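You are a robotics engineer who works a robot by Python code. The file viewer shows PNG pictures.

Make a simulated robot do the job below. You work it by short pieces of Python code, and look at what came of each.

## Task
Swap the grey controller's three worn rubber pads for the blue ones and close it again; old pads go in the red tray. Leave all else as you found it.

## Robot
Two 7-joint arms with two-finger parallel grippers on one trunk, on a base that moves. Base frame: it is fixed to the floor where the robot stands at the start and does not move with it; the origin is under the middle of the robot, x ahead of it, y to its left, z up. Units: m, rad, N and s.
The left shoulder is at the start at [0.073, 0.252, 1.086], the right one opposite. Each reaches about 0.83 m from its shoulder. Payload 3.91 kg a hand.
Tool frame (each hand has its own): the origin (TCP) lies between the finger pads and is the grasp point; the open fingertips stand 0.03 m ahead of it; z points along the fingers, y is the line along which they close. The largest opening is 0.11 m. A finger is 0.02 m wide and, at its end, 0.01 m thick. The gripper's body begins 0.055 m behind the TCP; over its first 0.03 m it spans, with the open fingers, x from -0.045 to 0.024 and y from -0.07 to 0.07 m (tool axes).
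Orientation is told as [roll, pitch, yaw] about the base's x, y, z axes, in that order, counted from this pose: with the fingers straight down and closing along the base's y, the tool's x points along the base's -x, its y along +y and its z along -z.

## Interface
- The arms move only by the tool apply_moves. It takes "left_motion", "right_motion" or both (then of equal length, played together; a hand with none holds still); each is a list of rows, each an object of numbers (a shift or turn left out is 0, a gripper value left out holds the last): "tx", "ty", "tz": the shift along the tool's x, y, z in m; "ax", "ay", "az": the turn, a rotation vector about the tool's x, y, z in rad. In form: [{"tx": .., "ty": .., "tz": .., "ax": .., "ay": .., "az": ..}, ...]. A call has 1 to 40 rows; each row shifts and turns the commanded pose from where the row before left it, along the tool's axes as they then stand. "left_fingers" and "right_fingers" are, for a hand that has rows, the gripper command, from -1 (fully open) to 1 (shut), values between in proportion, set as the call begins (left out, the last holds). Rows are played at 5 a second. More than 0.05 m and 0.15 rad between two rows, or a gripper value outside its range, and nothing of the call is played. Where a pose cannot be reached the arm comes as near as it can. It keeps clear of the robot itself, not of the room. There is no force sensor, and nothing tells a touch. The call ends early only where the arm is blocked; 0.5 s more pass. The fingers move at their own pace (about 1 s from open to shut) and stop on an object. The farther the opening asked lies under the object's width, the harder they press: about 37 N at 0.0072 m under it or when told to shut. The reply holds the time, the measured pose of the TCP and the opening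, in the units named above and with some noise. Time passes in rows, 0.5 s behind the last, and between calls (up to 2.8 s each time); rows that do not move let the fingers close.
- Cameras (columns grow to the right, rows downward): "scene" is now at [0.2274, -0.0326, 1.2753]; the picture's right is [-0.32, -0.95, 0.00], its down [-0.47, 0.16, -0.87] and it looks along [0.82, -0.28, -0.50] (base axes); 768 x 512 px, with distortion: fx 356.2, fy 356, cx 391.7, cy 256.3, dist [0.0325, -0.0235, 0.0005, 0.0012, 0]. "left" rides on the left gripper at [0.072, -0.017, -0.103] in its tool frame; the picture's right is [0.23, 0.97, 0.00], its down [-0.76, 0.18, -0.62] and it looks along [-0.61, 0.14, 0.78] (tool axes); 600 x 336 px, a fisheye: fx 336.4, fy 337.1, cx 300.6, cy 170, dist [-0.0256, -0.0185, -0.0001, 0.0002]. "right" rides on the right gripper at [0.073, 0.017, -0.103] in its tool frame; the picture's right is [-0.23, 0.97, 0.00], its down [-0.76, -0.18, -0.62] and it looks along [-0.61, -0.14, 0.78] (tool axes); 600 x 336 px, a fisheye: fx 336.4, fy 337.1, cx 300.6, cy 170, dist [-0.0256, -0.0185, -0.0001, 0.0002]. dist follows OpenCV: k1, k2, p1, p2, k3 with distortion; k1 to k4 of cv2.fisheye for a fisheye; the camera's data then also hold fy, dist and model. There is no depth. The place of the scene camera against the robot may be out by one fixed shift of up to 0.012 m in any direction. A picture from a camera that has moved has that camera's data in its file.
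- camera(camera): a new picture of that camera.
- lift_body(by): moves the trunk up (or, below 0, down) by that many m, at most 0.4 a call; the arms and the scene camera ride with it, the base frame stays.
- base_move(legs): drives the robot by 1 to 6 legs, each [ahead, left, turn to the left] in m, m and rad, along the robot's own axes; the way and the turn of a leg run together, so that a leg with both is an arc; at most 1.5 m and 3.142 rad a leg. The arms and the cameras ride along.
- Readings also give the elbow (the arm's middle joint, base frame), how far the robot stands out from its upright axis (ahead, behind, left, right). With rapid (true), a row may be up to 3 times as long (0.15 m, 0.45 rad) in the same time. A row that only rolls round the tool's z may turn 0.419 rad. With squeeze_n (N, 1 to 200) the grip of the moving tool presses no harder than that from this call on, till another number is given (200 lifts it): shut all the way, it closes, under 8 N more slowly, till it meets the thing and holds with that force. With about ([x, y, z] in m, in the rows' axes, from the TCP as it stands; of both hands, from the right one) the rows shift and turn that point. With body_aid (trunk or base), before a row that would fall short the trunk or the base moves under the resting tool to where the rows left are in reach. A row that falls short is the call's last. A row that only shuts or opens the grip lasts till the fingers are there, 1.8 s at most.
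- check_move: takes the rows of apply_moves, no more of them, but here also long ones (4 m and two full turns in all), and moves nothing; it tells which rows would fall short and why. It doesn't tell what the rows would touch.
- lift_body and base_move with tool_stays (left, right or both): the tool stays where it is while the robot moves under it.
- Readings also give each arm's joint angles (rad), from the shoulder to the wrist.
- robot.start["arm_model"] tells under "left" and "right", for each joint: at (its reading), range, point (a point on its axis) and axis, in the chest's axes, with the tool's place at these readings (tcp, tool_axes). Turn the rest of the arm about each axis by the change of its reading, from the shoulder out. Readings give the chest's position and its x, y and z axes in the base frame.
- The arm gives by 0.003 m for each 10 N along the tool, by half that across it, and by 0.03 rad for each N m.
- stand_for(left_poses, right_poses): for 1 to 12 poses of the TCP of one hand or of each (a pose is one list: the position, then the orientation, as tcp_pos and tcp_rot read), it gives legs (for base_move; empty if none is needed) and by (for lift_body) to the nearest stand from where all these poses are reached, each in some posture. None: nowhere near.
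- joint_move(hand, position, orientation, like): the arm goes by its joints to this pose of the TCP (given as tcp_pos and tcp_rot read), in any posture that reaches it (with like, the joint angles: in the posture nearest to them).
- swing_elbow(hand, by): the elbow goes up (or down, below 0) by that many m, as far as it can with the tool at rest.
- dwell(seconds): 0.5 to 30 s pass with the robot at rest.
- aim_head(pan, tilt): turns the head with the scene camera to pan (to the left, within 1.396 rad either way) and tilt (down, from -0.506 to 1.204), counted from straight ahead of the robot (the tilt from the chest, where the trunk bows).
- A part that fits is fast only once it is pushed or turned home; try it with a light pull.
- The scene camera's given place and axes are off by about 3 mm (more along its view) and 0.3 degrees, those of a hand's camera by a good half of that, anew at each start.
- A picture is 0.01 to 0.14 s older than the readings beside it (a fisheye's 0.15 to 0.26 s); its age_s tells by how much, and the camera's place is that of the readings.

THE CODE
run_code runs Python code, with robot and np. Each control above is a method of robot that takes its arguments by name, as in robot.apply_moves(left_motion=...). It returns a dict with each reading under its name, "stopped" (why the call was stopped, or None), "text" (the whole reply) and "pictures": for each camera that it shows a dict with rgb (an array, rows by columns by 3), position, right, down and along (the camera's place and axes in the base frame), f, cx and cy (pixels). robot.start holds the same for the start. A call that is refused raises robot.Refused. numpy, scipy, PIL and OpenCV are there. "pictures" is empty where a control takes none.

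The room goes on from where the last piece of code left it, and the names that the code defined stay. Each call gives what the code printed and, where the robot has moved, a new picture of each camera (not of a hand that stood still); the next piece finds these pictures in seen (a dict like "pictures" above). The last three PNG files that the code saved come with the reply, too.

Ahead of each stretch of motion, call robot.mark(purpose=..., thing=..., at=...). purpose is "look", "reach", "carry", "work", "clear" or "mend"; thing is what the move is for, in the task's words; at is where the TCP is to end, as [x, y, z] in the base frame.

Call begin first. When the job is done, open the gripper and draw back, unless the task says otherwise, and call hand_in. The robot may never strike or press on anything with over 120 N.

Request:
begin()

```text
The code runs in /workdir/runs/start0.
t: 0.0
left_tcp_pos: [0.4894, 0.0396, 1.1032]
left_tcp_rot: [0.001, 0.0, 0.001]
left_grip_width: 0.11
left_joint angles: [2.44, 0.271, -1.391, 1.494, -1.26, 1.854, -1.845]
left_elbow: [0.3817, 0.3128, 1.1965]
right_tcp_pos: [0.326, -0.3765, 1.0646]
right_tcp_rot: [0.0, 0.001, 0.001]
right_grip_width: 0.1099
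right_joint angles: [0.695, 1.946, 0.255, 2.255, 2.122, -1.639, 0.723]
right_elbow: [0.0798, -0.5584, 1.2181]
trunk travel left (down, up): [-0.35, 0.164]
robot x, y, heading: [0.0003, 0.0008, 0.002]
stands out: [0.534, 0.306, 0.381, 0.638]
chest position: [0.057, 0.0011, 1.0958]
chest axes: [[0.8595, 0.0, -0.5112], [0.0, 1.0, 0.0], [0.5112, 0.0, 0.8595]]
head pan, tilt: [-0.33, 0.518]
at 0 s; pictures: scene, right, left
```

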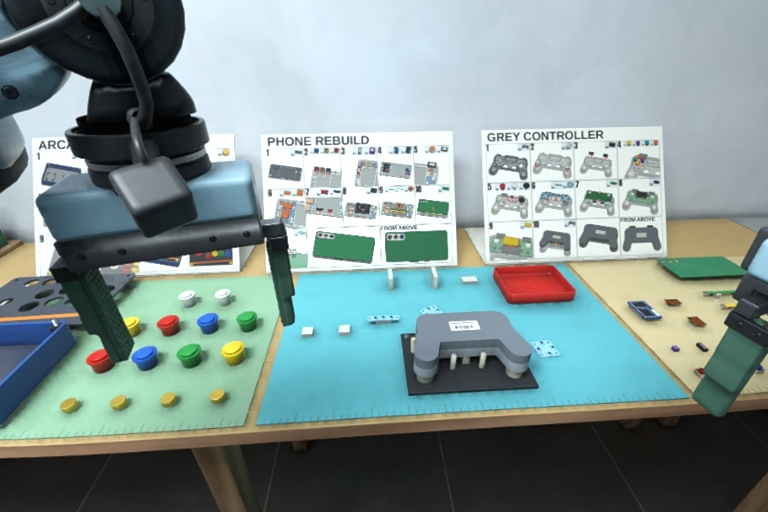

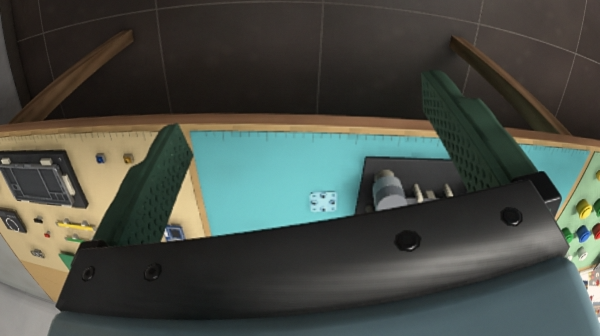

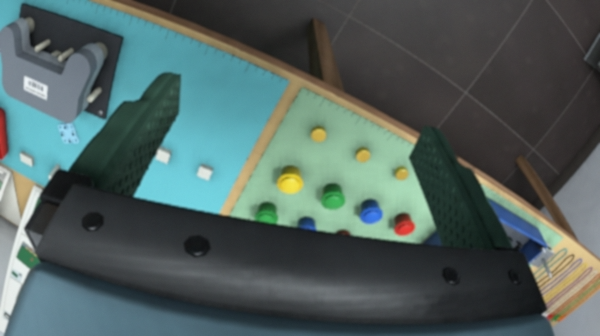

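```python
from PIL import Image
import cv2, json
print(robot.start.keys())
P=robot.start['pictures']
for k,v in P.items():
    print(k,{a:(b if a!='rgb' else b.shape) for a,b in v.items()})
def crop(img,box,s,name):
    im=Image.fromarray(img).crop(box); im=im.resize((int(im.width*s),int(im.height*s)),Image.LANCZOS); im.save(name)
crop(P['scene']['rgb'],(470,115,680,275),6,'a.png')
crop(P['scene']['rgb'],(280,250,620,420),4,'b.png')
print(robot.start['arm_model'])
print(robot.start['text'])
```

```text
dict_keys(['stopped', 'text', 't', 'left_tcp_pos', 'left_tcp_rot', 'left_grip_width', 'left_joint angles', 'left_elbow', 'right_tcp_pos', 'right_tcp_rot', 'right_grip_width', 'right_joint angles', 'right_elbow', 'trunk travel left (down, up)', 'robot x, y, heading', 'stands out', 'chest position', 'chest axes', 'head pan, tilt', 'pictures', 'arm_model'])
scene {'position': array([ 0.2274, -0.0326,  1.2753]), 'right': array([-0.3238, -0.9461,  0.    ]), 'down': array([-0.4695,  0.1606, -0.8682]), 'along': array([ 0.8214, -0.2811, -0.4962]), 'f': 356.2, 'cx': 391.7, 'cy': 256.3, 'fy': 356.0, 'dist': array([ 0.0325, -0.0235,  0.0005,  0.0012,  0.    ]), 'model': 'radial', 'age_s': 0.043, 'rgb': (512, 768, 3)}
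right {'position': array([ 0.2541, -0.3576,  1.167 ]), 'right': array([2.262e-01, 9.741e-01, 3.000e-04]), 'down': array([ 0.7625, -0.1773,  0.6222]), 'along': array([ 0.6061, -0.1405, -0.7829]), 'f': 336.4, 'cx': 300.6, 'cy': 170.0, 'fy': 337.1, 'dist': array([-0.0256, -0.0185, -0.0001,  0.0002]), 'model': 'fisheye', 'age_s': 0.232, 'rgb': (336, 600, 3)}
left {'position': array([0.4173, 0.0217, 1.2067]), 'right': array([-2.272e-01,  9.738e-01,  4.000e-04]), 'down': array([0.7611, 0.1774, 0.6239]), 'along': array([ 0.6075,  0.1422, -0.7815]), 'f': 336.4, 'cx': 300.6, 'cy': 170.0, 'fy': 337.1, 'dist': array([-0.0256, -0.0185, -0.0001,  0.0002]), 'model': 'fisheye', 'age_s': 0.206, 'rgb': (336, 600, 3)}
{'left': {'at': [2.4398, 0.27105, -1.39068, 1.49348, -1.25978, 1.85337, -1.84464], 'range': [[-1.15192, 2.96706], [-0.40143, 2.56563], [-2.56563, 2.56563], [0.03491, 2.51327], [-2.86234, 2.86234], [-2.00713, 2.00713], [-3.00197, 3.00197]], 'point': [[0.02, 0.182, 0.0], [0.02, 0.252, 0.0], [0.0821, 0.2787, 0.0735], [0.228, 0.3127, 0.2544], [0.2545, 0.232, 0.3123], [0.2715, 0.0389, 0.3902], [0.2996, 0.0389, 0.3429]], 'axis': [[0.0, -1.0, 0.0], [-0.7637, 0.0, 0.6455], [-0.622, -0.2678, -0.7358], [0.7823, -0.1727, -0.5984], [-0.0812, 0.9243, -0.3728], [0.8273, 0.2711, 0.492], [-0.5112, 0.0002, 0.8595]], 'slides': [False, False, False, False, False, False, False], 'tcp': [0.3686, 0.0389, 0.2269], 'tool_axes': [[-0.8595, -0.0006, -0.5112], [-0.0005, 1.0, -0.0005], [0.5112, -0.0002, -0.8595]]}, 'right': {'at': [0.69464, 1.94587, 0.25534, 2.25584, 2.12249, -1.63939, 0.72292], 'range': [[-1.15192, 2.96706], [-0.40143, 2.56563], [-2.56563, 2.56563], [0.03491, 2.51327], [-2.86234, 2.86234], [-2.00713, 2.00713], [-3.00197, 3.00197]], 'point': [[0.02, -0.182, 0.0], [0.02, -0.252, 0.0], [-0.0034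, -0.3449, 0.0281], [-0.0403, -0.5589, 0.1177], [0.0253, -0.5138, 0.1828], [0.1522, -0.3759, 0.275], [0.1803, -0.3759, 0.2277]], 'axis': [[0.0, -1.0, 0.0], [-0.7683, 0.0, -0.6401], [-0.2345, -0.9305, 0.2815], [-0.7703, 0.3545, 0.53], [0.6076, 0.6603, 0.4414], [0.5686, -0.7496, 0.3388], [0.5116, -0.0003, -0.8592]], 'slides': [False, False, False, False, False, False, False], 'tcp': [0.2494, -0.3759, 0.1117], 'tool_axes': [[-0.8592, -0.0004, -0.5116], [-0.0002, 1.0, -0.0004], [0.5116, -0.0003, -0.8592]]}}
t: 0.0
left_tcp_pos: [0.4894, 0.0396, 1.1032]
left_tcp_rot: [0.001, 0.0, 0.001]
left_grip_width: 0.11
left_joint angles: [2.44, 0.271, -1.391, 1.494, -1.26, 1.854, -1.845]
left_elbow: [0.3817, 0.3128, 1.1965]
right_tcp_pos: [0.326, -0.3765, 1.0646]
right_tcp_rot: [0.0, 0.001, 0.001]
right_grip_width: 0.1099
right_joint angles: [0.695, 1.946, 0.255, 2.255, 2.122, -1.639, 0.723]
right_elbow: [0.0798, -0.5584, 1.2181]
trunk travel left (down, up): [-0.35, 0.164]
robot x, y, heading: [0.0003, 0.0008, 0.002]
stands out: [0.534, 0.306, 0.381, 0.638]
chest position: [0.057, 0.0011, 1.0958]
chest axes: [[0.8595, 0.0, -0.5112], [0.0, 1.0, 0.0], [0.5112, 0.0, 0.8595]]
head pan, tilt: [-0.33, 0.518]
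at 0 s; pictures: a.png, b.png
```

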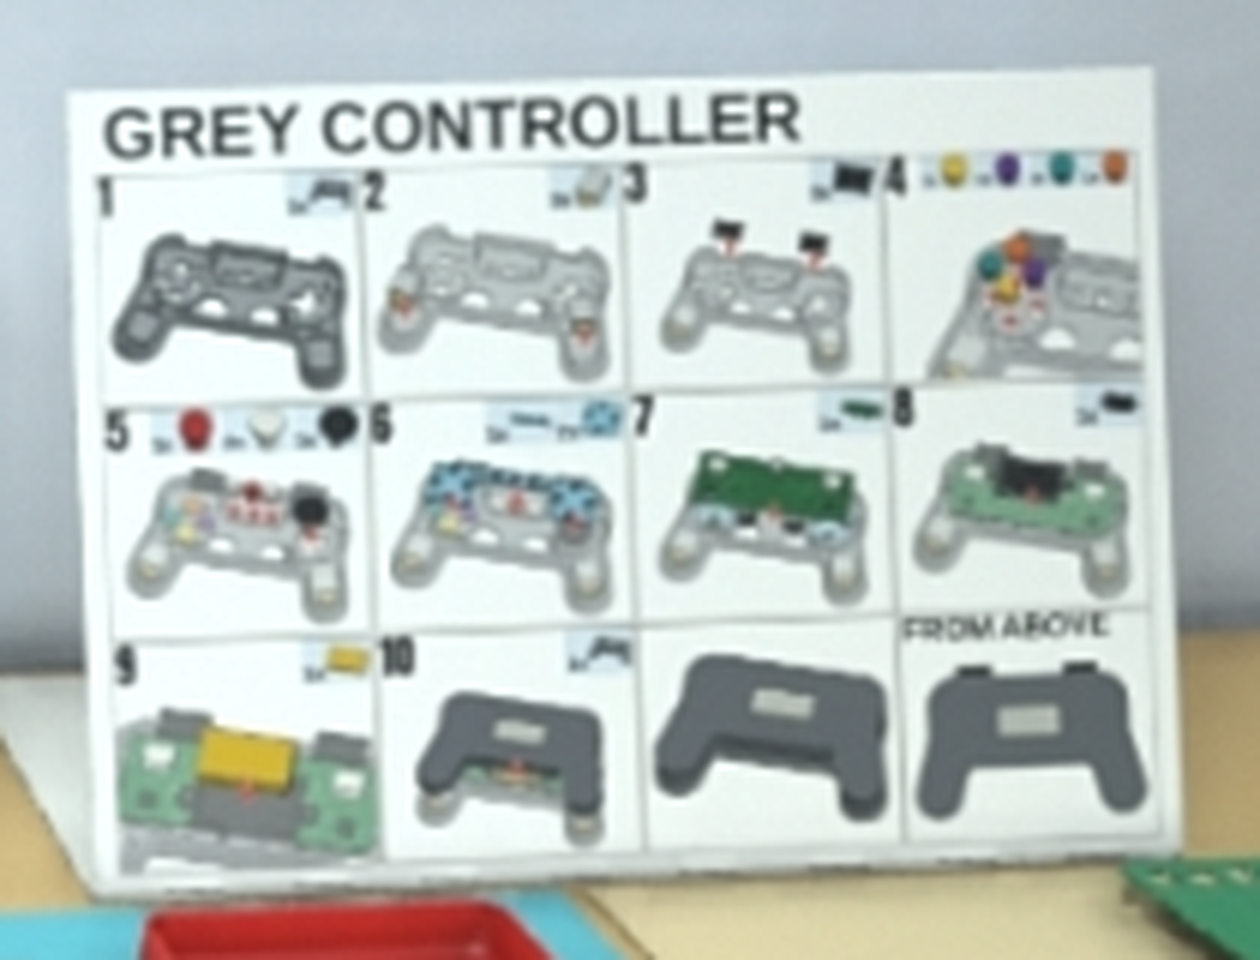

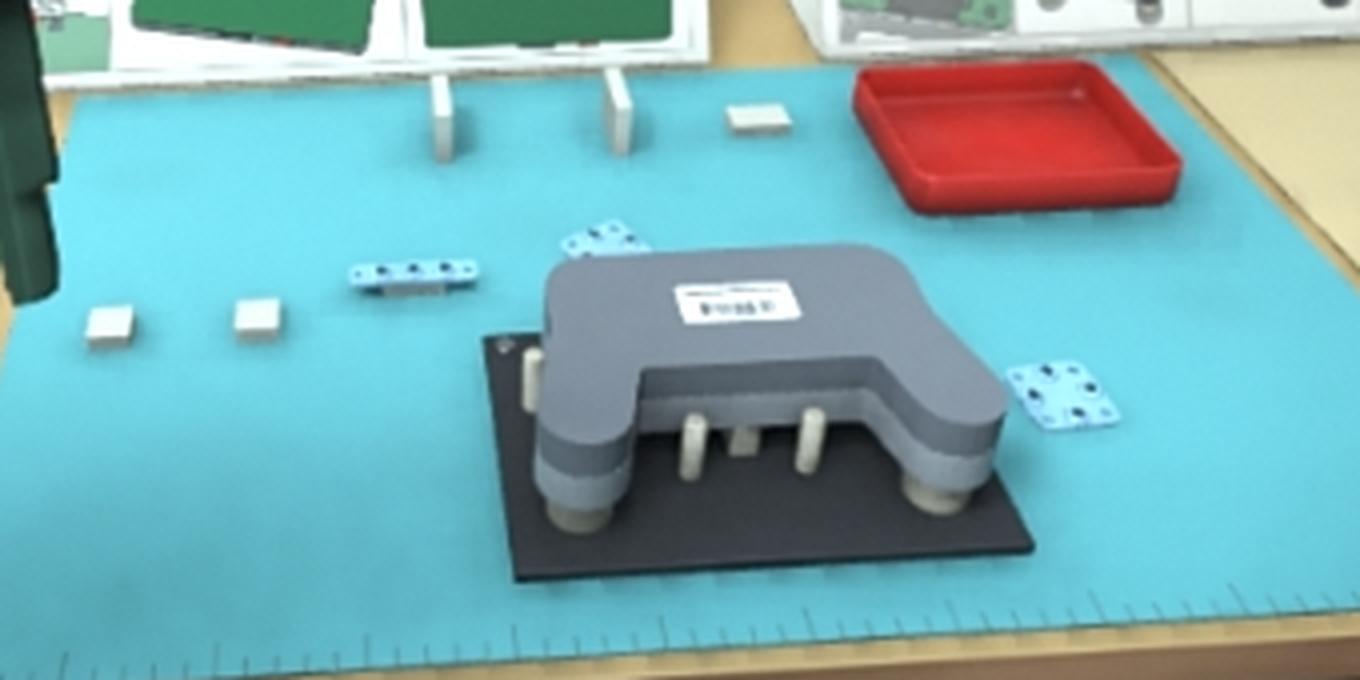

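```python
from scipy.spatial.transform import Rotation as Rot
def Kof(c): return np.array([[c['f'],0,c['cx']],[0,c['fy'],c['cy']],[0,0,1.]])
def Rof(c):
    M=np.array([c['right'],c['down'],c['along']],float)
    u,s,vt=np.linalg.svd(M); return u@vt
def ray(c,uv):
    p=np.array(uv,float).reshape(-1,1,2)
    if c['model']=='fisheye': n=cv2.fisheye.undistortPoints(p,Kof(c),np.array(c['dist'],float).reshape(4,1))
    else: n=cv2.undistortPoints(p,Kof(c),np.array(c['dist'],float))
    n=n.reshape(-1,2); d=np.c_[n,np.ones(len(n))]@Rof(c)
    d/=np.linalg.norm(d,axis=1)[:,None]
    return d if np.ndim(uv)>1 else d[0]
def proj(c,X):
    X0=np.array(X,float); q=(X0.reshape(-1,3)-c['position'])@Rof(c).T
    k=c['dist']
    if c['model']=='fisheye':
        r=np.hypot(q[:,0],q[:,1])+1e-12; th=np.arctan2(r,q[:,2])
        td=th*(1+k[0]*th**2+k[1]*th**4+k[2]*th**6+k[3]*th**8)
        x=q[:,0]/r*td; y=q[:,1]/r*td
    else:
        a=q[:,0]/q[:,2]; b=q[:,1]/q[:,2]; r2=a*a+b*b
        rr=1+k[0]*r2+k[1]*r2**2+k[4]*r2**3
        x=a*rr+2*k[2]*a*b+k[3]*(r2+2*a*a); y=b*rr+k[2]*(r2+2*b*b)+2*k[3]*a*b
    o=np.c_[c['f']*x+c['cx'],c['fy']*y+c['cy']]
    return o if X0.ndim>1 else o[0]
def onz(c,uv,z):
    d=ray(c,uv); p=np.array(c['position'])
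    if d.ndim==1: return p+d*(z-p[2])/d[2]
    return p+d*((z-p[2])/d[:,2])[:,None]
def tri(obs):
    A=np.zeros((3,3));b=np.zeros(3)
    for c,uv in obs:
        d=ray(c,uv);M=np.eye(3)-np.outer(d,d);A+=M;b+=M@c['position']
    X=np.linalg.solve(A,b)
    return X,[np.round(proj(c,X)-uv,1) for c,uv in obs]
def avg(name,n=6):
    cs=[robot.camera(camera=name)['pictures'][name] for i in range(n)]
    c=dict(cs[-1]); c['rgb']=np.clip(np.mean([x['rgb'].astype(float) for x in cs],0)+.5,0,255).astype(np.uint8)
    for k in ['position','right','down','along']: c[k]=np.mean([x[k] for x in cs],0)
    return c
def zoom(c,box,s,name,pts=None,step=10,gamma=1):
    img=c['rgb'] if isinstance(c,dict) else c
    x0,y0,x1,y1=box
    M=np.array([[s,0,-x0*s],[0,s,-y0*s]],float)
    im=cv2.warpAffine(img,M,(int((x1-x0)*s),int((y1-y0)*s)),flags=cv2.INTER_CUBIC)
    if gamma!=1: im=(255*(im/255.)**gamma).astype(np.uint8)
    im=np.ascontiguousarray(im)
    for x in range(int(np.ceil(x0/step))*step,int(x1),step):
        cv2.line(im,(int((x-x0)*s),0),(int((x-x0)*s),8),(255,255,0),1)
        if x%(2*step)==0: cv2.putText(im,str(x),(int((x-x0)*s)-12,20),0,.4,(255,0,255),1)
    for y in range(int(np.ceil(y0/step))*step,int(y1),step):
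        cv2.line(im,(0,int((y-y0)*s)),(8,int((y-y0)*s)),(255,255,0),1)
        if y%(2*step)==0: cv2.putText(im,str(y),(10,int((y-y0)*s)+4),0,.4,(255,0,255),1)
    if pts is not None:
        for p in pts: cv2.circle(im,(int(round((p[0]-x0)*s)),int(round((p[1]-y0)*s))),2,(255,0,0),-1)
    Image.fromarray(im).save(name)
S0=avg('scene');L0=avg('left');R0=avg('right')
zoom(S0,(280,250,620,420),4,'a.png')
zoom(L0,(0,0,260,200),5,'b.png')
zoom(R0,(280,120,500,240),6,'c.png')
print(robot.camera(camera='scene')['t'])
```

```text
Traceback (most recent call last):
  File "code2", line 62, in <module>
    print(robot.camera(camera='scene')['t'])
          ~~~~~~~~~~~~~~~~~~~~~~~~~~~~^^^^^
KeyError: 't'
at 0 s; pictures: a.png, b.png, c.png
```

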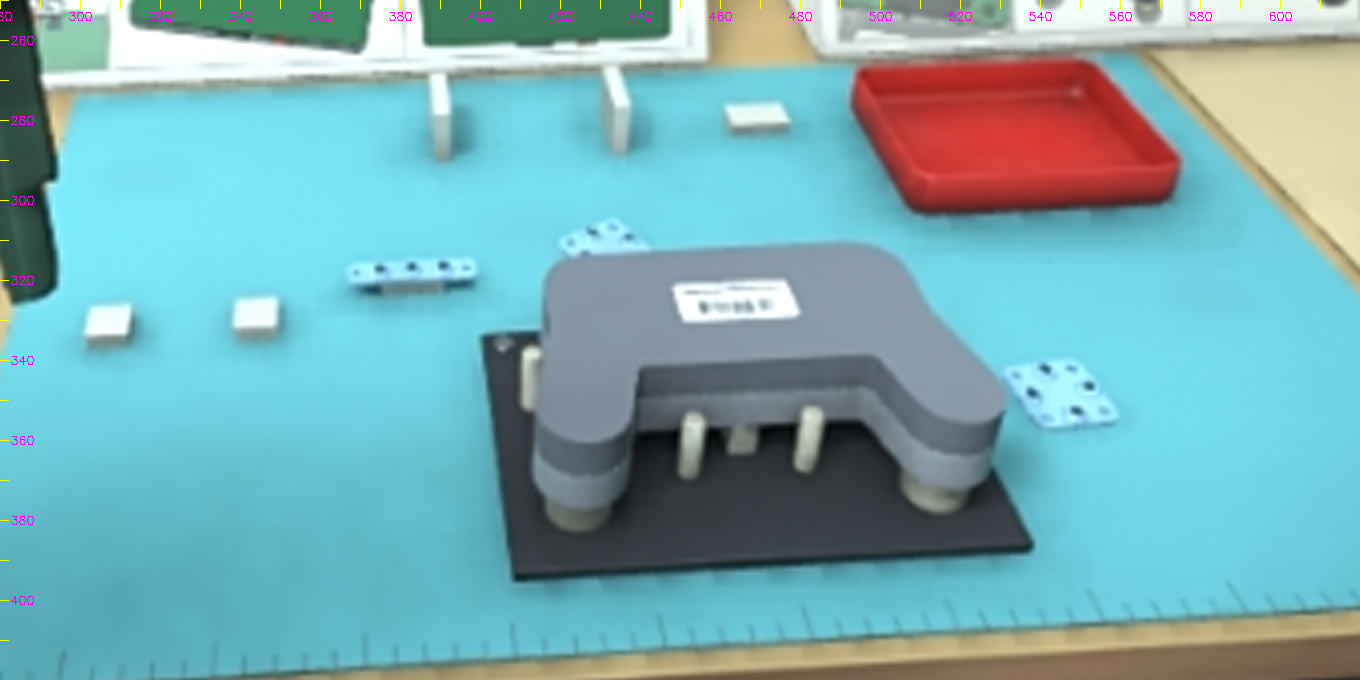

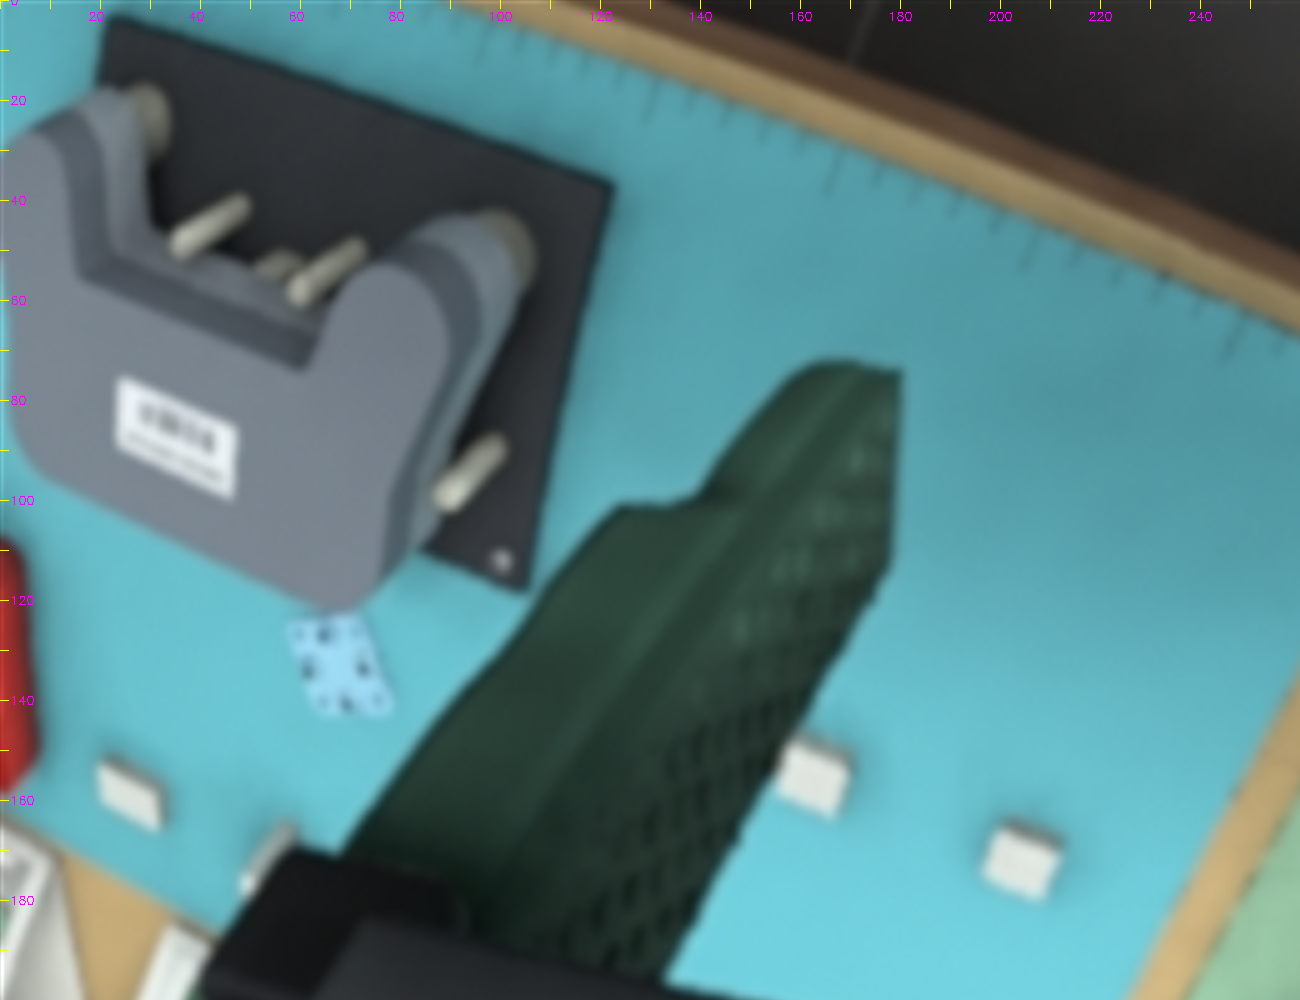

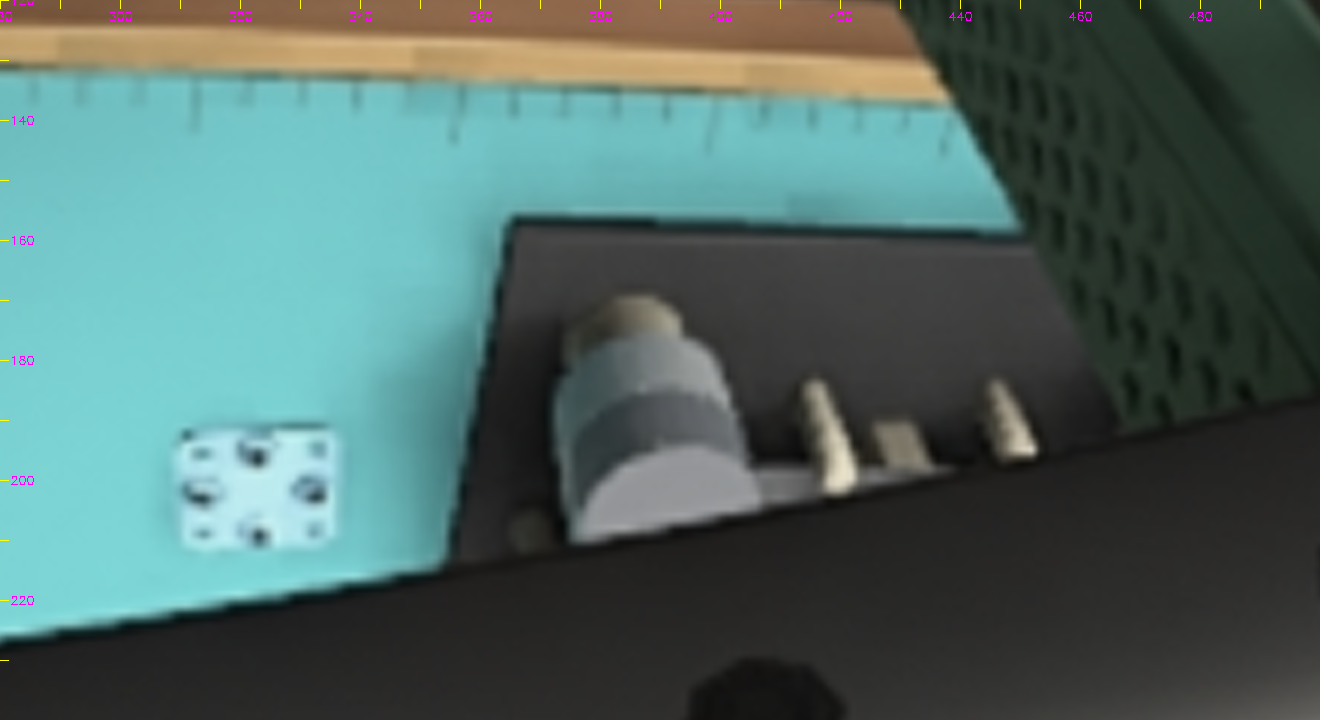

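```python
np.set_printoptions(precision=4,suppress=True,linewidth=160)
def s_(x,y): return (S0,np.array([280+x/4,250+y/4]))
def l_(x,y): return (L0,np.array([x/5,y/5]))
def r_(x,y): return (R0,np.array([280+x/6,120+y/6]))
pts={'plate FR':[s_(1033,545),l_(108,14),r_(511,220)],
'plate FL':[s_(514,577),l_(615,185)],
'plate BL':[s_(482,336),l_(528,594)],
'label FL':[s_(682,322),l_(238,428)],
'label FR':[s_(801,317),l_(118,376)],
'label BL':[s_(673,284),l_(233,499)],
'label BR':[s_(786,279),l_(117,445)],
'inner L':[s_(640,369),l_(305,372)],
'inner R':[s_(876,356),l_(80,277)],
'padR':[s_(1061,394),r_(256,491)],
'blk1':[s_(109,319),l_(1022,865)],
'blk2':[s_(257,312),l_(813,780)],
'blk3':[s_(757,112),l_(130,797)],
'peg1top':[s_(694,417),l_(299,294),r_(1018,447)],
'peg2top':[s_(812,411),l_(181,245),r_(839,480)],
'screw':[s_(503,343),l_(502,561)],
}
for k,v in pts.items(): print(k,*tri(v))
```

```text
plate FR [ 0.4928 -0.3386  0.8607] [array([-2.9,  1.3]), array([-0.7, -2.1]), array([-1.6,  2.9])]
plate FL [ 0.5493 -0.1672  0.8458] [array([-0.7,  1. ]), array([-1.2,  0.6])]
plate BL [ 0.6738 -0.201   0.8435] [array([-0.4,  0.8]), array([-0.8,  0.7])]
label FL [ 0.5973 -0.2549  0.9012] [array([-0.2,  0.5]), array([-0.4,  0.4])]
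label FR [ 0.585  -0.2999  0.9017] [array([-0.1,  0.2]), array([-0.2,  0.2])]
label BL [ 0.6192 -0.262   0.9002] [array([-0.2,  0.7]), array([-0.6,  0.6])]
label BR [ 0.6063 -0.3057  0.9015] [array([-0.2,  0.6]), array([-0.5,  0.5])]
inner L [ 0.5803 -0.229   0.9003] [array([-0.1,  0.3]), array([-0.3,  0.3])]
inner R [ 0.5594 -0.3166  0.8983] [array([-0.3,  0.8]), array([-0.7,  0.6])]
padR [ 0.5441 -0.3967  0.8671] [array([0.3, 1.3]), array([0. , 1.6])]
blk1 [ 0.7358 -0.0465  0.8458] [array([-0.7,  0.8]), array([-1.1,  0.6])]
blk2 [ 0.7193 -0.1101  0.8454] [array([-0.5,  0.8]), array([-0.9,  0.6])]
blk3 [ 0.7852 -0.4005  0.8495] [array([-0.2,  0.8]), array([-0.5,  0.7])]
peg1top [ 0.5611 -0.2394  0.8861] [array([-2.1,  2.8]), array([ 0. , -3.9]), array([-1.5,  6.2])]
peg2top [ 0.5496 -0.2806  0.89  ] [array([-2.5,  1.2]), array([-0.8, -2.2]), array([-1.4,  2.8])]
screw [ 0.6602 -0.2054  0.8495] [array([-0.5,  0.9]), array([-1. ,  0.8])]
at 0 s; pictures: none, as the robot has not moved
```

```python
from scipy.optimize import least_squares
def adj(c,dp,dr):
    c2=dict(c); c2['position']=np.array(c['position'])+dp
    R=Rot.from_rotvec(dr).as_matrix()
    for k in ['right','down','along']: c2[k]=R@np.array(c[k])
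    return c2
keys=list(pts)
X0=np.array([tri(pts[k])[0] for k in keys])
def cams(p): return {id(S0):adj(S0,p[0:3],p[3:6]),id(L0):adj(L0,p[6:9],p[9:12]),id(R0):adj(R0,p[12:15],p[15:18])}
def res(p):
    C=cams(p);X=p[18:].reshape(-1,3);r=[]
    for k,x in zip(keys,X):
        for c,uv in pts[k]: r+=list((proj(C[id(c)],x)-uv)/0.5)
    r+=list(p[0:3]/0.007)+list(p[3:6]/0.004)+list(p[6:9]/0.0015)+list(p[9:12]/0.003)+list(p[12:15]/0.0015)+list(p[15:18]/0.003)
    return np.array(r)
o=least_squares(res,np.r_[np.zeros(18),X0.ravel()],loss='soft_l1')
print(o.x[:18].reshape(6,3)); 
C=cams(o.x)
for k,x in zip(keys,o.x[18:].reshape(-1,3)): print(k,x,[np.round(proj(C[id(c)],x)-uv,1) for c,uv in pts[k]])
```

```text
[[ 0.0018  0.0038 -0.0015]
 [ 0.002   0.0019  0.0018]
 [-0.0016  0.0004 -0.001 ]
 [ 0.      0.0008 -0.001 ]
 [ 0.0013 -0.0006  0.0011]
 [ 0.0004 -0.0031 -0.0022]]
plate FR [ 0.4937 -0.3372  0.8597] [array([-0.2,  0.2]), array([-0.3, -0. ]), array([-0. ,  0.1])]
plate FL [ 0.5423 -0.1595  0.856 ] [array([-0.1,  0.1]), array([-0.1,  0. ])]
plate BL [ 0.6607 -0.1908  0.8561] [array([-0. ,  0.1]), array([-0.1,  0. ])]
label FL [ 0.5882 -0.2437  0.9107] [array([ 0.1, -0.3]), array([ 0.2, -0.1])]
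label FR [ 0.5766 -0.2875  0.9109] [array([ 0.1, -0.5]), array([ 0.3, -0.2])]
label BL [ 0.6089 -0.2503  0.9101] [array([-0.,  0.]), array([-0.,  0.])]
label BR [ 0.5967 -0.2927  0.911 ] [array([ 0., -0.]), array([ 0., -0.])]
inner L [ 0.572  -0.2189  0.9098] [array([ 0.2, -0.6]), array([ 0.4, -0.2])]
inner R [ 0.5518 -0.3039  0.9073] [array([-0. ,  0.1]), array([-0.1,  0.1])]
padR [ 0.5533 -0.3986  0.8586] [array([-0. , -0.3]), array([-0. , -0.2])]
blk1 [ 0.7191 -0.042   0.8597] [array([ 0., -0.]), array([ 0., -0.])]
blk2 [ 0.7034 -0.103   0.8592] [array([ 0., -0.]), array([ 0., -0.])]
blk3 [ 0.7664 -0.3816  0.8629] [array([-0.1,  0.4]), array([-0.2,  0.2])]
peg1top [ 0.5632 -0.238   0.8865] [array([0.1, 0.4]), array([ 0.2, -0.2]), array([-0. ,  4.7])]
peg2top [ 0.5506 -0.2791  0.889 ] [array([-0.,  0.]), array([-0.1,  0.1]), array([ 0. , -0.2])]
screw [ 0.6478 -0.1953  0.8617] [array([-0.1,  0.2]), array([-0.2,  0.1])]
at 0 s; pictures: none, as the robot has not moved
```

```python
SC_DP,SC_DR=o.x[0:3].copy(),o.x[3:6].copy()
S0c=C[id(S0)];L0c=C[id(L0)];R0c=C[id(R0)]
def ortho(c,ctr,z,w,h,res,name=None,yaw=0,grid=0.01,marks=None,gamma=1,lab=2):
    # picture up = local +a (yaw from base x); picture left = local +b
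    ea=np.array([np.cos(yaw),np.sin(yaw),0]);eb=np.array([-np.sin(yaw),np.cos(yaw),0])
    W=int(w/res);H=int(h/res)
    jj,ii=np.meshgrid(np.arange(W),np.arange(H))
    a=(H/2-ii)*res;b=(W/2-jj)*res
    X=np.array([ctr[0],ctr[1],z])+a[...,None]*ea+b[...,None]*eb
    uv=proj(c,X.reshape(-1,3)).reshape(H,W,2).astype(np.float32)
    im=cv2.remap(c['rgb'],uv[...,0],uv[...,1],cv2.INTER_CUBIC)
    if gamma!=1: im=(255*(im/255.)**gamma).astype(np.uint8)
    im=np.ascontiguousarray(im)
    if grid:
        na=int(h/2/grid);nb=int(w/2/grid)
        for i in range(-na,na+1):
            for j in range(-nb,nb+1):
                cv2.circle(im,(int(round(W/2-j*grid/res)),int(round(H/2-i*grid/res))),1,(255,0,255) if (i and j) else (255,255,0),-1)
        for i in range(-na,na+1):
            if i%lab==0: cv2.putText(im,'%d'%round(i*grid*1000),(2,int(H/2-i*grid/res)+4),0,.4,(255,0,0),1)
        for j in range(-nb,nb+1):
            if j%lab==0: cv2.putText(im,'%d'%round(j*grid*1000),(int(W/2-j*grid/res)-10,12),0,.4,(255,0,0),1)
    if marks is not None:
        for m in marks:
            d=np.array([m[0]-ctr[0],m[1]-ctr[1],0]); cv2.drawMarker(im,(int(round(W/2-d@eb/res)),int(round(H/2-d@ea/res))),(255,0,0),cv2.MARKER_CROSS,9,1)
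    if name: Image.fromarray(im).save(name)
    return im
a=onz(S0c,[280+514/4,250+577/4],0.857);b=onz(S0c,[280+1033/4,250+545/4],0.857)
print(a,b,np.linalg.norm(a-b),np.arctan2(*(a-b)[[1,0]])-np.pi/2)
YAW=-0.275
ortho(S0c,(0.65,-0.25),0.854,0.65,0.45,0.0005,'a.png',YAW,grid=0.02)
ortho(S0c,(0.59,-0.265),0.91,0.24,0.18,0.0002,'b.png',YAW)
ortho(L0c,(0.59,-0.265),0.91,0.24,0.18,0.0002,'c.png',YAW);
```

```text
[ 0.5416 -0.1593  0.857 ] [ 0.4956 -0.3397  0.857 ] 0.18619551259784695 -0.24977128357638834
at 0 s; pictures: a.png, b.png, c.png
```

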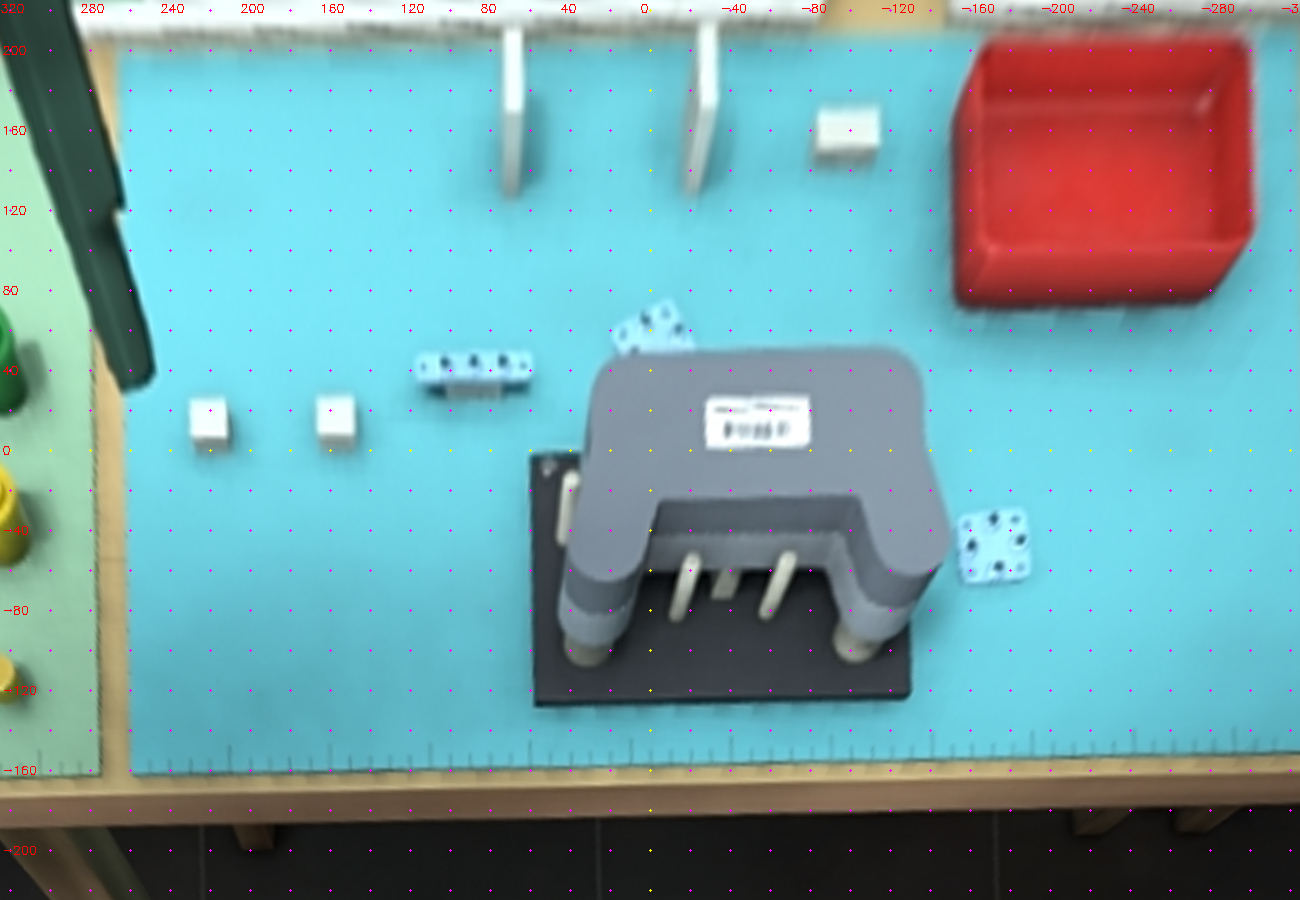

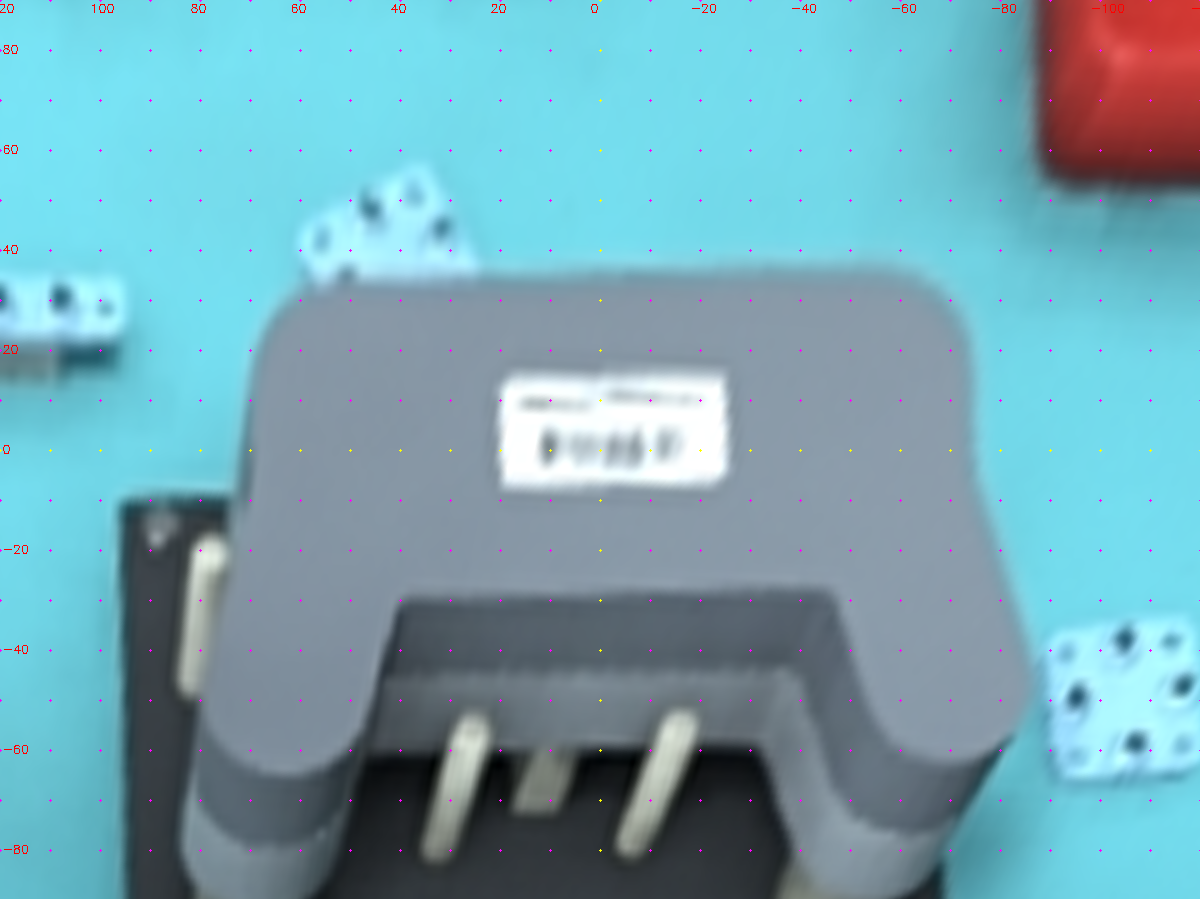

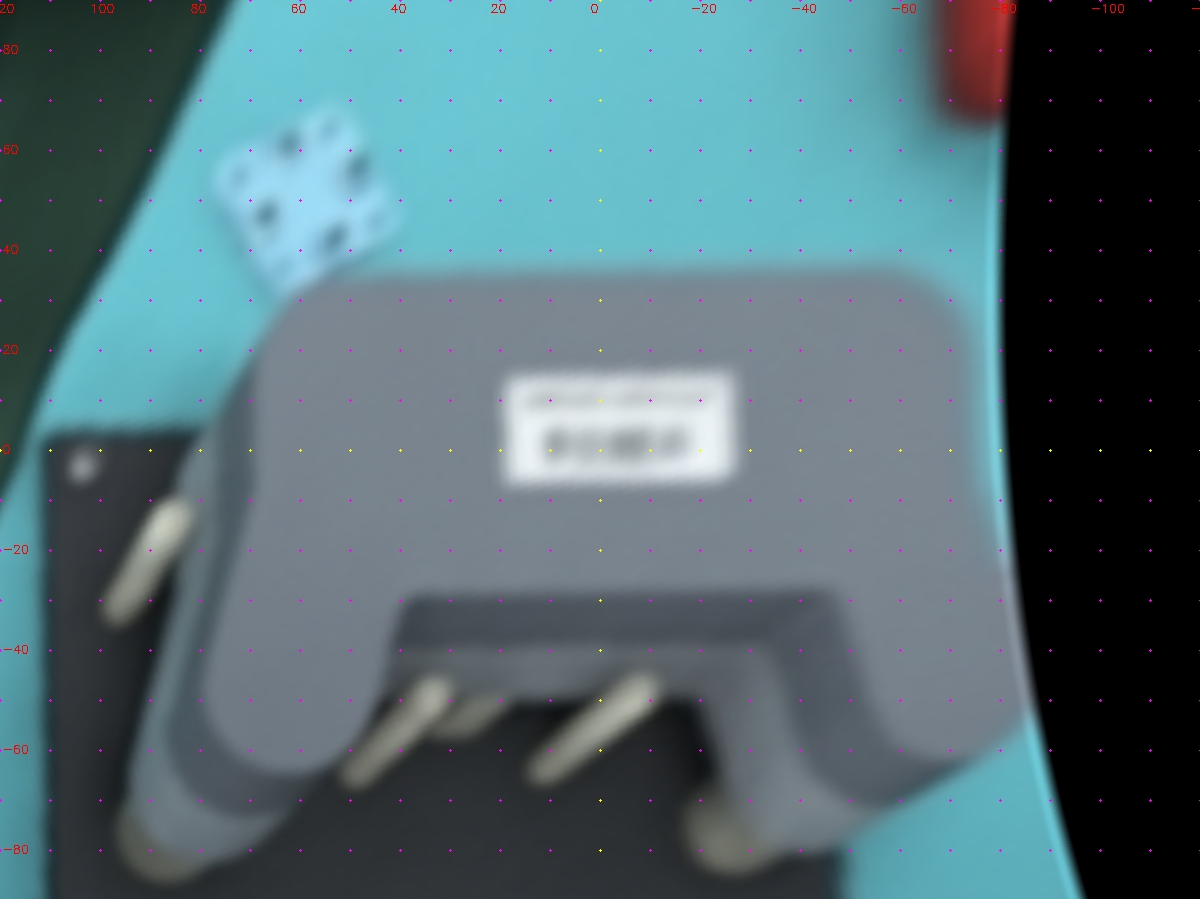

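```python
YAW=-0.252
EA=np.array([np.cos(YAW),np.sin(YAW),0]);EB=np.array([-np.sin(YAW),np.cos(YAW),0]);O=np.array([0.59,-0.267,0])
def T(a,b,z): return O+a*EA+b*EB+np.array([0,0,z])
def Ti(p): d=np.array(p)-O; return np.array([d@EA,d@EB,d[2]])
for nm,c,uv in [('R leg',R0c,(128,36)),('R leg2',R0c,(455,40)),('L leg',L0c,(318,22)),('L leg2',L0c,(520,160))]:
    p=onz(c,uv,0); print(nm,p,Ti(p))
print('robot',Ti([0,0,0]))
for nm,uv,z in [('blk1',(307.2,329.7),.86),('blk2',(344.2,328),.86),('strip',(383,317.7),.863),('sq1',(431,312),.857),('sq2',(545.2,348.5),.857),('up1',(390.5,290),.854),('up2',(434.7,288.5),.854),('blk3',(469.2,278),.863),('tray',(534,284),.86)]:
    p=onz(S0c,uv,z); print(nm,p,Ti(p))
def ps(a,b,z,y): return list(T(a,b,z))+[0,0,YAW+y]
rp=[ps(0,0,.93,np.pi/2),ps(0,0,1.0,np.pi/2),ps(.2,.055,.92,np.pi/2),ps(.18,-.185,.92,0),ps(.2,-.065,.9,np.pi/2),ps(0.005,-.138,.885,0),ps(.09,.12,.89,np.pi/2),ps(.065,.22,.9,np.pi/2)]
lp=[ps(0,0,.93,-np.pi/2),ps(-.05,.07,.92,0)]
print(robot.stand_for(right_poses=rp))
print(robot.stand_for(right_poses=rp,left_poses=lp))
zoom(S0,(0,380,768,512),1.7,'a.png',gamma=.5,step=20)
```

```text
R leg [ 0.3727 -1.065   0.    ] [-0.0115 -0.827   0.    ]
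R leg2 [0.6858 0.1446 0.    ] [-0.0099  0.4224  0.    ]
L leg [0.6776 0.1479 0.    ] [-0.0186  0.4236  0.    ]
L leg2 [1.0212 1.3645 0.    ] [0.0108 1.6875 0.    ]
robot [-0.6379  0.1115  0.    ]
blk1 [ 0.7189 -0.0419  0.86  ] [0.0687 0.2501 0.86  ]
blk2 [ 0.7025 -0.1028  0.86  ] [0.068  0.1871 0.86  ]
strip [ 0.7034 -0.1733  0.863 ] [0.0865 0.119  0.863 ]
sq1 [ 0.6973 -0.264   0.857 ] [0.1031 0.0296 0.857 ]
sq2 [ 0.554  -0.3995  0.857 ] [-0.0018 -0.1373  0.857 ]
up1 [ 0.7916 -0.217   0.854 ] [0.1827 0.0986 0.854 ]
up2 [ 0.7674 -0.3041  0.854 ] [0.1811 0.0083 0.854 ]
blk3 [ 0.7675 -0.3823  0.863 ] [ 0.2006 -0.0674  0.863 ]
tray [ 0.7094 -0.4984  0.86  ] [ 0.1734 -0.1943  0.86  ]
{'stopped': None, 'text': 'legs: [[0.15, 0.0, 0.0], [0.0, 0.0, 0.262]]\nby: 0.0', 'legs': [[0.15, 0.0, 0.0], [0.0, 0.0, 0.262]], 'by': 0.0, 'pictures': {}}
{'stopped': None, 'text': 'legs: [[0.3, -0.075, 0.0], [0.0, 0.0, -0.262]]\nby: 0.1', 'legs': [[0.3, -0.075, 0.0], [0.0, 0.0, -0.262]], 'by': 0.1, 'pictures': {}}
at 0 s; pictures: scene, a.png
```

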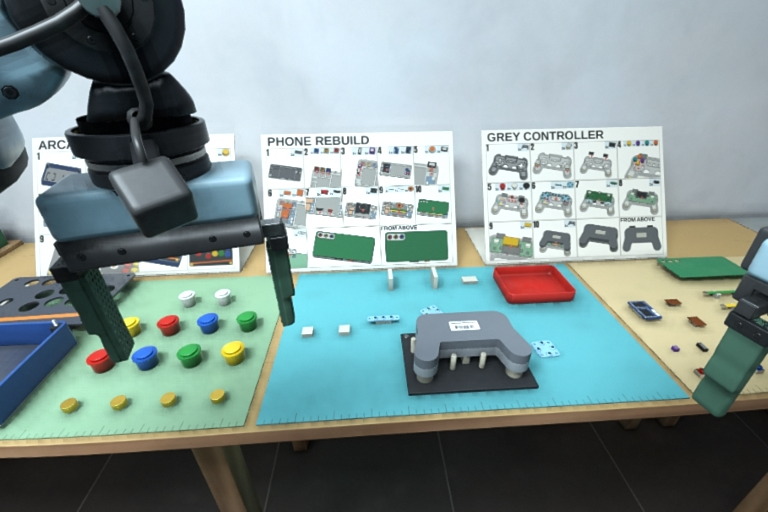

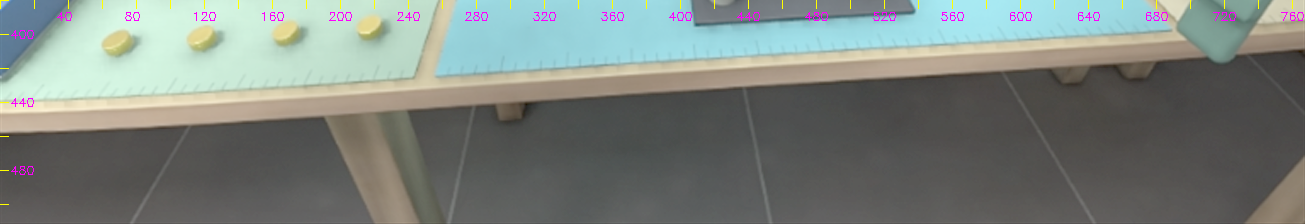

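```python
AM=robot.start['arm_model']
R_DOWN=np.diag([-1.,1,-1])
def Rtool(rpy): return Rot.from_euler('xyz',rpy).as_matrix()@R_DOWN
def rpy_of(R): return Rot.from_matrix(R@R_DOWN.T).as_euler('xyz')
def fk(h,q):
    m=AM[h];R=np.eye(3);t=np.zeros(3);el=None
    for i in range(7):
        ax=np.array(m['axis'][i]);p=np.array(m['point'][i])
        if i==3: el=R@p+t
        Ri=Rot.from_rotvec(ax/np.linalg.norm(ax)*(q[i]-m['at'][i])).as_matrix()
        t=R@(p-Ri@p)+t;R=R@Ri
    return R@np.array(m['tcp'])+t,R@np.array(m['tool_axes']).T,el
def ik(h,p,Rm,q0,cp,cR):
    pc=cR@(p-cp);Rc=cR@Rm;rg=np.array(AM[h]['range']);mid=rg.mean(1);hw=(rg[:,1]-rg[:,0])/2
    def f(q):
        a,b,_=fk(h,q);return np.r_[(a-pc)*100,Rot.from_matrix(b@Rc.T).as_rotvec()*20,0.05*((q-mid)/hw)**3,0.02*(q-q0)]
    s=least_squares(f,np.clip(q0,rg[:,0]+1e-3,rg[:,1]-1e-3),bounds=(rg[:,0],rg[:,1]))
    return s.x,np.linalg.norm(s.fun[:6]),np.min(np.minimum(s.x-rg[:,0],rg[:,1]-s.x))
cp=np.array([0.057,0,1.0958]);cR=np.array(robot.start['chest axes'])
for st in [(-0.41,0.04),(-0.38,0.02)]:
  print(st)
  for h in ['right','left']:
    for (a,b,z) in [(0,0,.93),(0,0,1.02),(.2,.055,.92),(.18,-.185,.93),(.068,.22,.89),(0,-.138,.885),(-.03,.2,.9)]:
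        out=[]
        for y in [-np.pi/2,0,np.pi/2,np.pi]:
            q,e,mg=ik(h,np.array([a-st[0],b-st[1],z]),Rtool([0,0,y]),np.array(AM[h]['at']),cp,cR)
            out.append('%s m%.2f q7 %.1f'%('ok' if e<.05 else 'NO',mg,q[6]))
        print(h,a,b,z,out)
```

```text
(-0.41, 0.04)
right 0 0 0.93 ['NO m0.00 q7 3.0', 'NO m0.00 q7 1.6', 'NO m0.00 q7 -0.0', 'NO m0.00 q7 -1.6']
right 0 0 1.02 ['NO m0.00 q7 3.0', 'NO m0.00 q7 1.5', 'NO m0.00 q7 -0.1', 'NO m0.00 q7 -1.6']
right 0.2 0.055 0.92 ['NO m0.00 q7 2.7', 'NO m0.00 q7 1.2', 'NO m0.00 q7 -0.4', 'NO m0.00 q7 -2.0']
right 0.18 -0.185 0.93 ['ok m0.00 q7 2.3', 'ok m0.01 q7 0.8', 'ok m0.01 q7 -0.8', 'ok m0.02 q7 -2.4']
right 0.068 0.22 0.89 ['NO m0.00 q7 3.0', 'NO m0.00 q7 1.5', 'NO m0.00 q7 -0.1', 'NO m0.00 q7 -1.6']
right 0 -0.138 0.885 ['ok m0.08 q7 2.9', 'ok m0.13 q7 1.4', 'ok m0.14 q7 -0.2', 'ok m0.14 q7 -1.8']
right -0.03 0.2 0.9 ['NO m0.00 q7 3.0', 'NO m0.00 q7 1.7', 'NO m0.00 q7 0.1', 'NO m0.00 q7 -1.5']
left 0 0 0.93 ['NO m0.00 q7 -3.0', 'ok m0.52 q7 -1.5', 'ok m0.53 q7 0.1', 'ok m0.54 q7 1.6']
left 0 0 1.02 ['NO m0.00 q7 -3.0', 'ok m0.42 q7 -1.5', 'ok m0.44 q7 0.0', 'ok m0.47 q7 1.6']
left 0.2 0.055 0.92 ['NO m0.00 q7 -3.0', 'ok m0.46 q7 -2.2', 'ok m0.47 q7 -0.6', 'ok m0.48 q7 0.9']
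left 0.18 -0.185 0.93 ['NO m0.00 q7 -3.0', 'NO m0.00 q7 -2.1', 'NO m0.00 q7 -0.5', 'NO m0.00 q7 1.1']
left 0.068 0.22 0.89 ['NO m0.00 q7 -3.0', 'ok m0.50 q7 -1.9', 'ok m0.50 q7 -0.4', 'ok m0.50 q7 1.2']
left 0 -0.138 0.885 ['NO m0.00 q7 -3.0', 'ok m0.11 q7 -1.6', 'ok m0.11 q7 0.0', 'ok m0.11 q7 1.6']
left -0.03 0.2 0.9 ['NO m0.00 q7 -3.0', 'ok m0.22 q7 -1.6', 'ok m0.22 q7 -0.1', 'ok m0.22 q7 1.5']
(-0.38, 0.02)
right 0 0 0.93 ['NO m0.00 q7 3.0', 'NO m0.00 q7 1.6', 'NO m0.00 q7 0.1', 'NO m0.00 q7 -1.5']
right 0 0 1.02 ['NO m0.00 q7 3.0', 'NO m0.00 q7 1.6', 'NO m0.00 q7 0.0', 'NO m0.00 q7 -1.6']
right 0.2 0.055 0.92 ['NO m0.00 q7 2.8', 'NO m0.00 q7 1.2', 'NO m0.00 q7 -0.3', 'NO m0.00 q7 -1.9']
right 0.18 -0.185 0.93 ['ok m0.01 q7 2.4', 'ok m0.03 q7 0.9', 'ok m0.03 q7 -0.7', 'ok m0.04 q7 -2.3']
right 0.068 0.22 0.89 ['NO m0.00 q7 3.0', 'NO m0.00 q7 1.6', 'NO m0.00 q7 -0.0', 'NO m0.00 q7 -1.6']
right 0 -0.138 0.885 ['NO m0.00 q7 3.0', 'ok m0.10 q7 1.5', 'ok m0.10 q7 -0.1', 'ok m0.10 q7 -1.6']
right -0.03 0.2 0.9 ['NO m0.00 q7 3.0', 'NO m0.00 q7 1.7', 'NO m0.00 q7 0.1', 'NO m0.00 q7 -1.4']
left 0 0 0.93 ['ok m0.03 q7 -3.0', 'ok m0.52 q7 -1.4', 'ok m0.54 q7 0.2', 'ok m0.56 q7 1.7']
left 0 0 1.02 ['ok m0.01 q7 -3.0', 'ok m0.42 q7 -1.5', 'ok m0.45 q7 0.1', 'ok m0.46 q7 1.7']
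left 0.2 0.055 0.92 ['NO m0.00 q7 -3.0', 'ok m0.47 q7 -2.1', 'ok m0.49 q7 -0.5', 'ok m0.50 q7 1.1']
left 0.18 -0.185 0.93 ['NO m0.00 q7 -3.0', 'NO m0.00 q7 -2.0', 'NO m0.00 q7 -0.5', 'NO m0.00 q7 1.1']
left 0.068 0.22 0.89 ['NO m0.00 q7 -3.0', 'ok m0.44 q7 -1.9', 'ok m0.44 q7 -0.3', 'ok m0.44 q7 1.2']
left 0 -0.138 0.885 ['ok m0.00 q7 -3.0', 'ok m0.18 q7 -1.4', 'ok m0.18 q7 0.1', 'ok m0.18 q7 1.7']
left -0.03 0.2 0.9 ['NO m0.00 q7 -3.0', 'ok m0.10 q7 -1.6', 'ok m0.10 q7 -0.0', 'ok m0.10 q7 1.5']
at 0 s; pictures: none, as the robot has not moved
```

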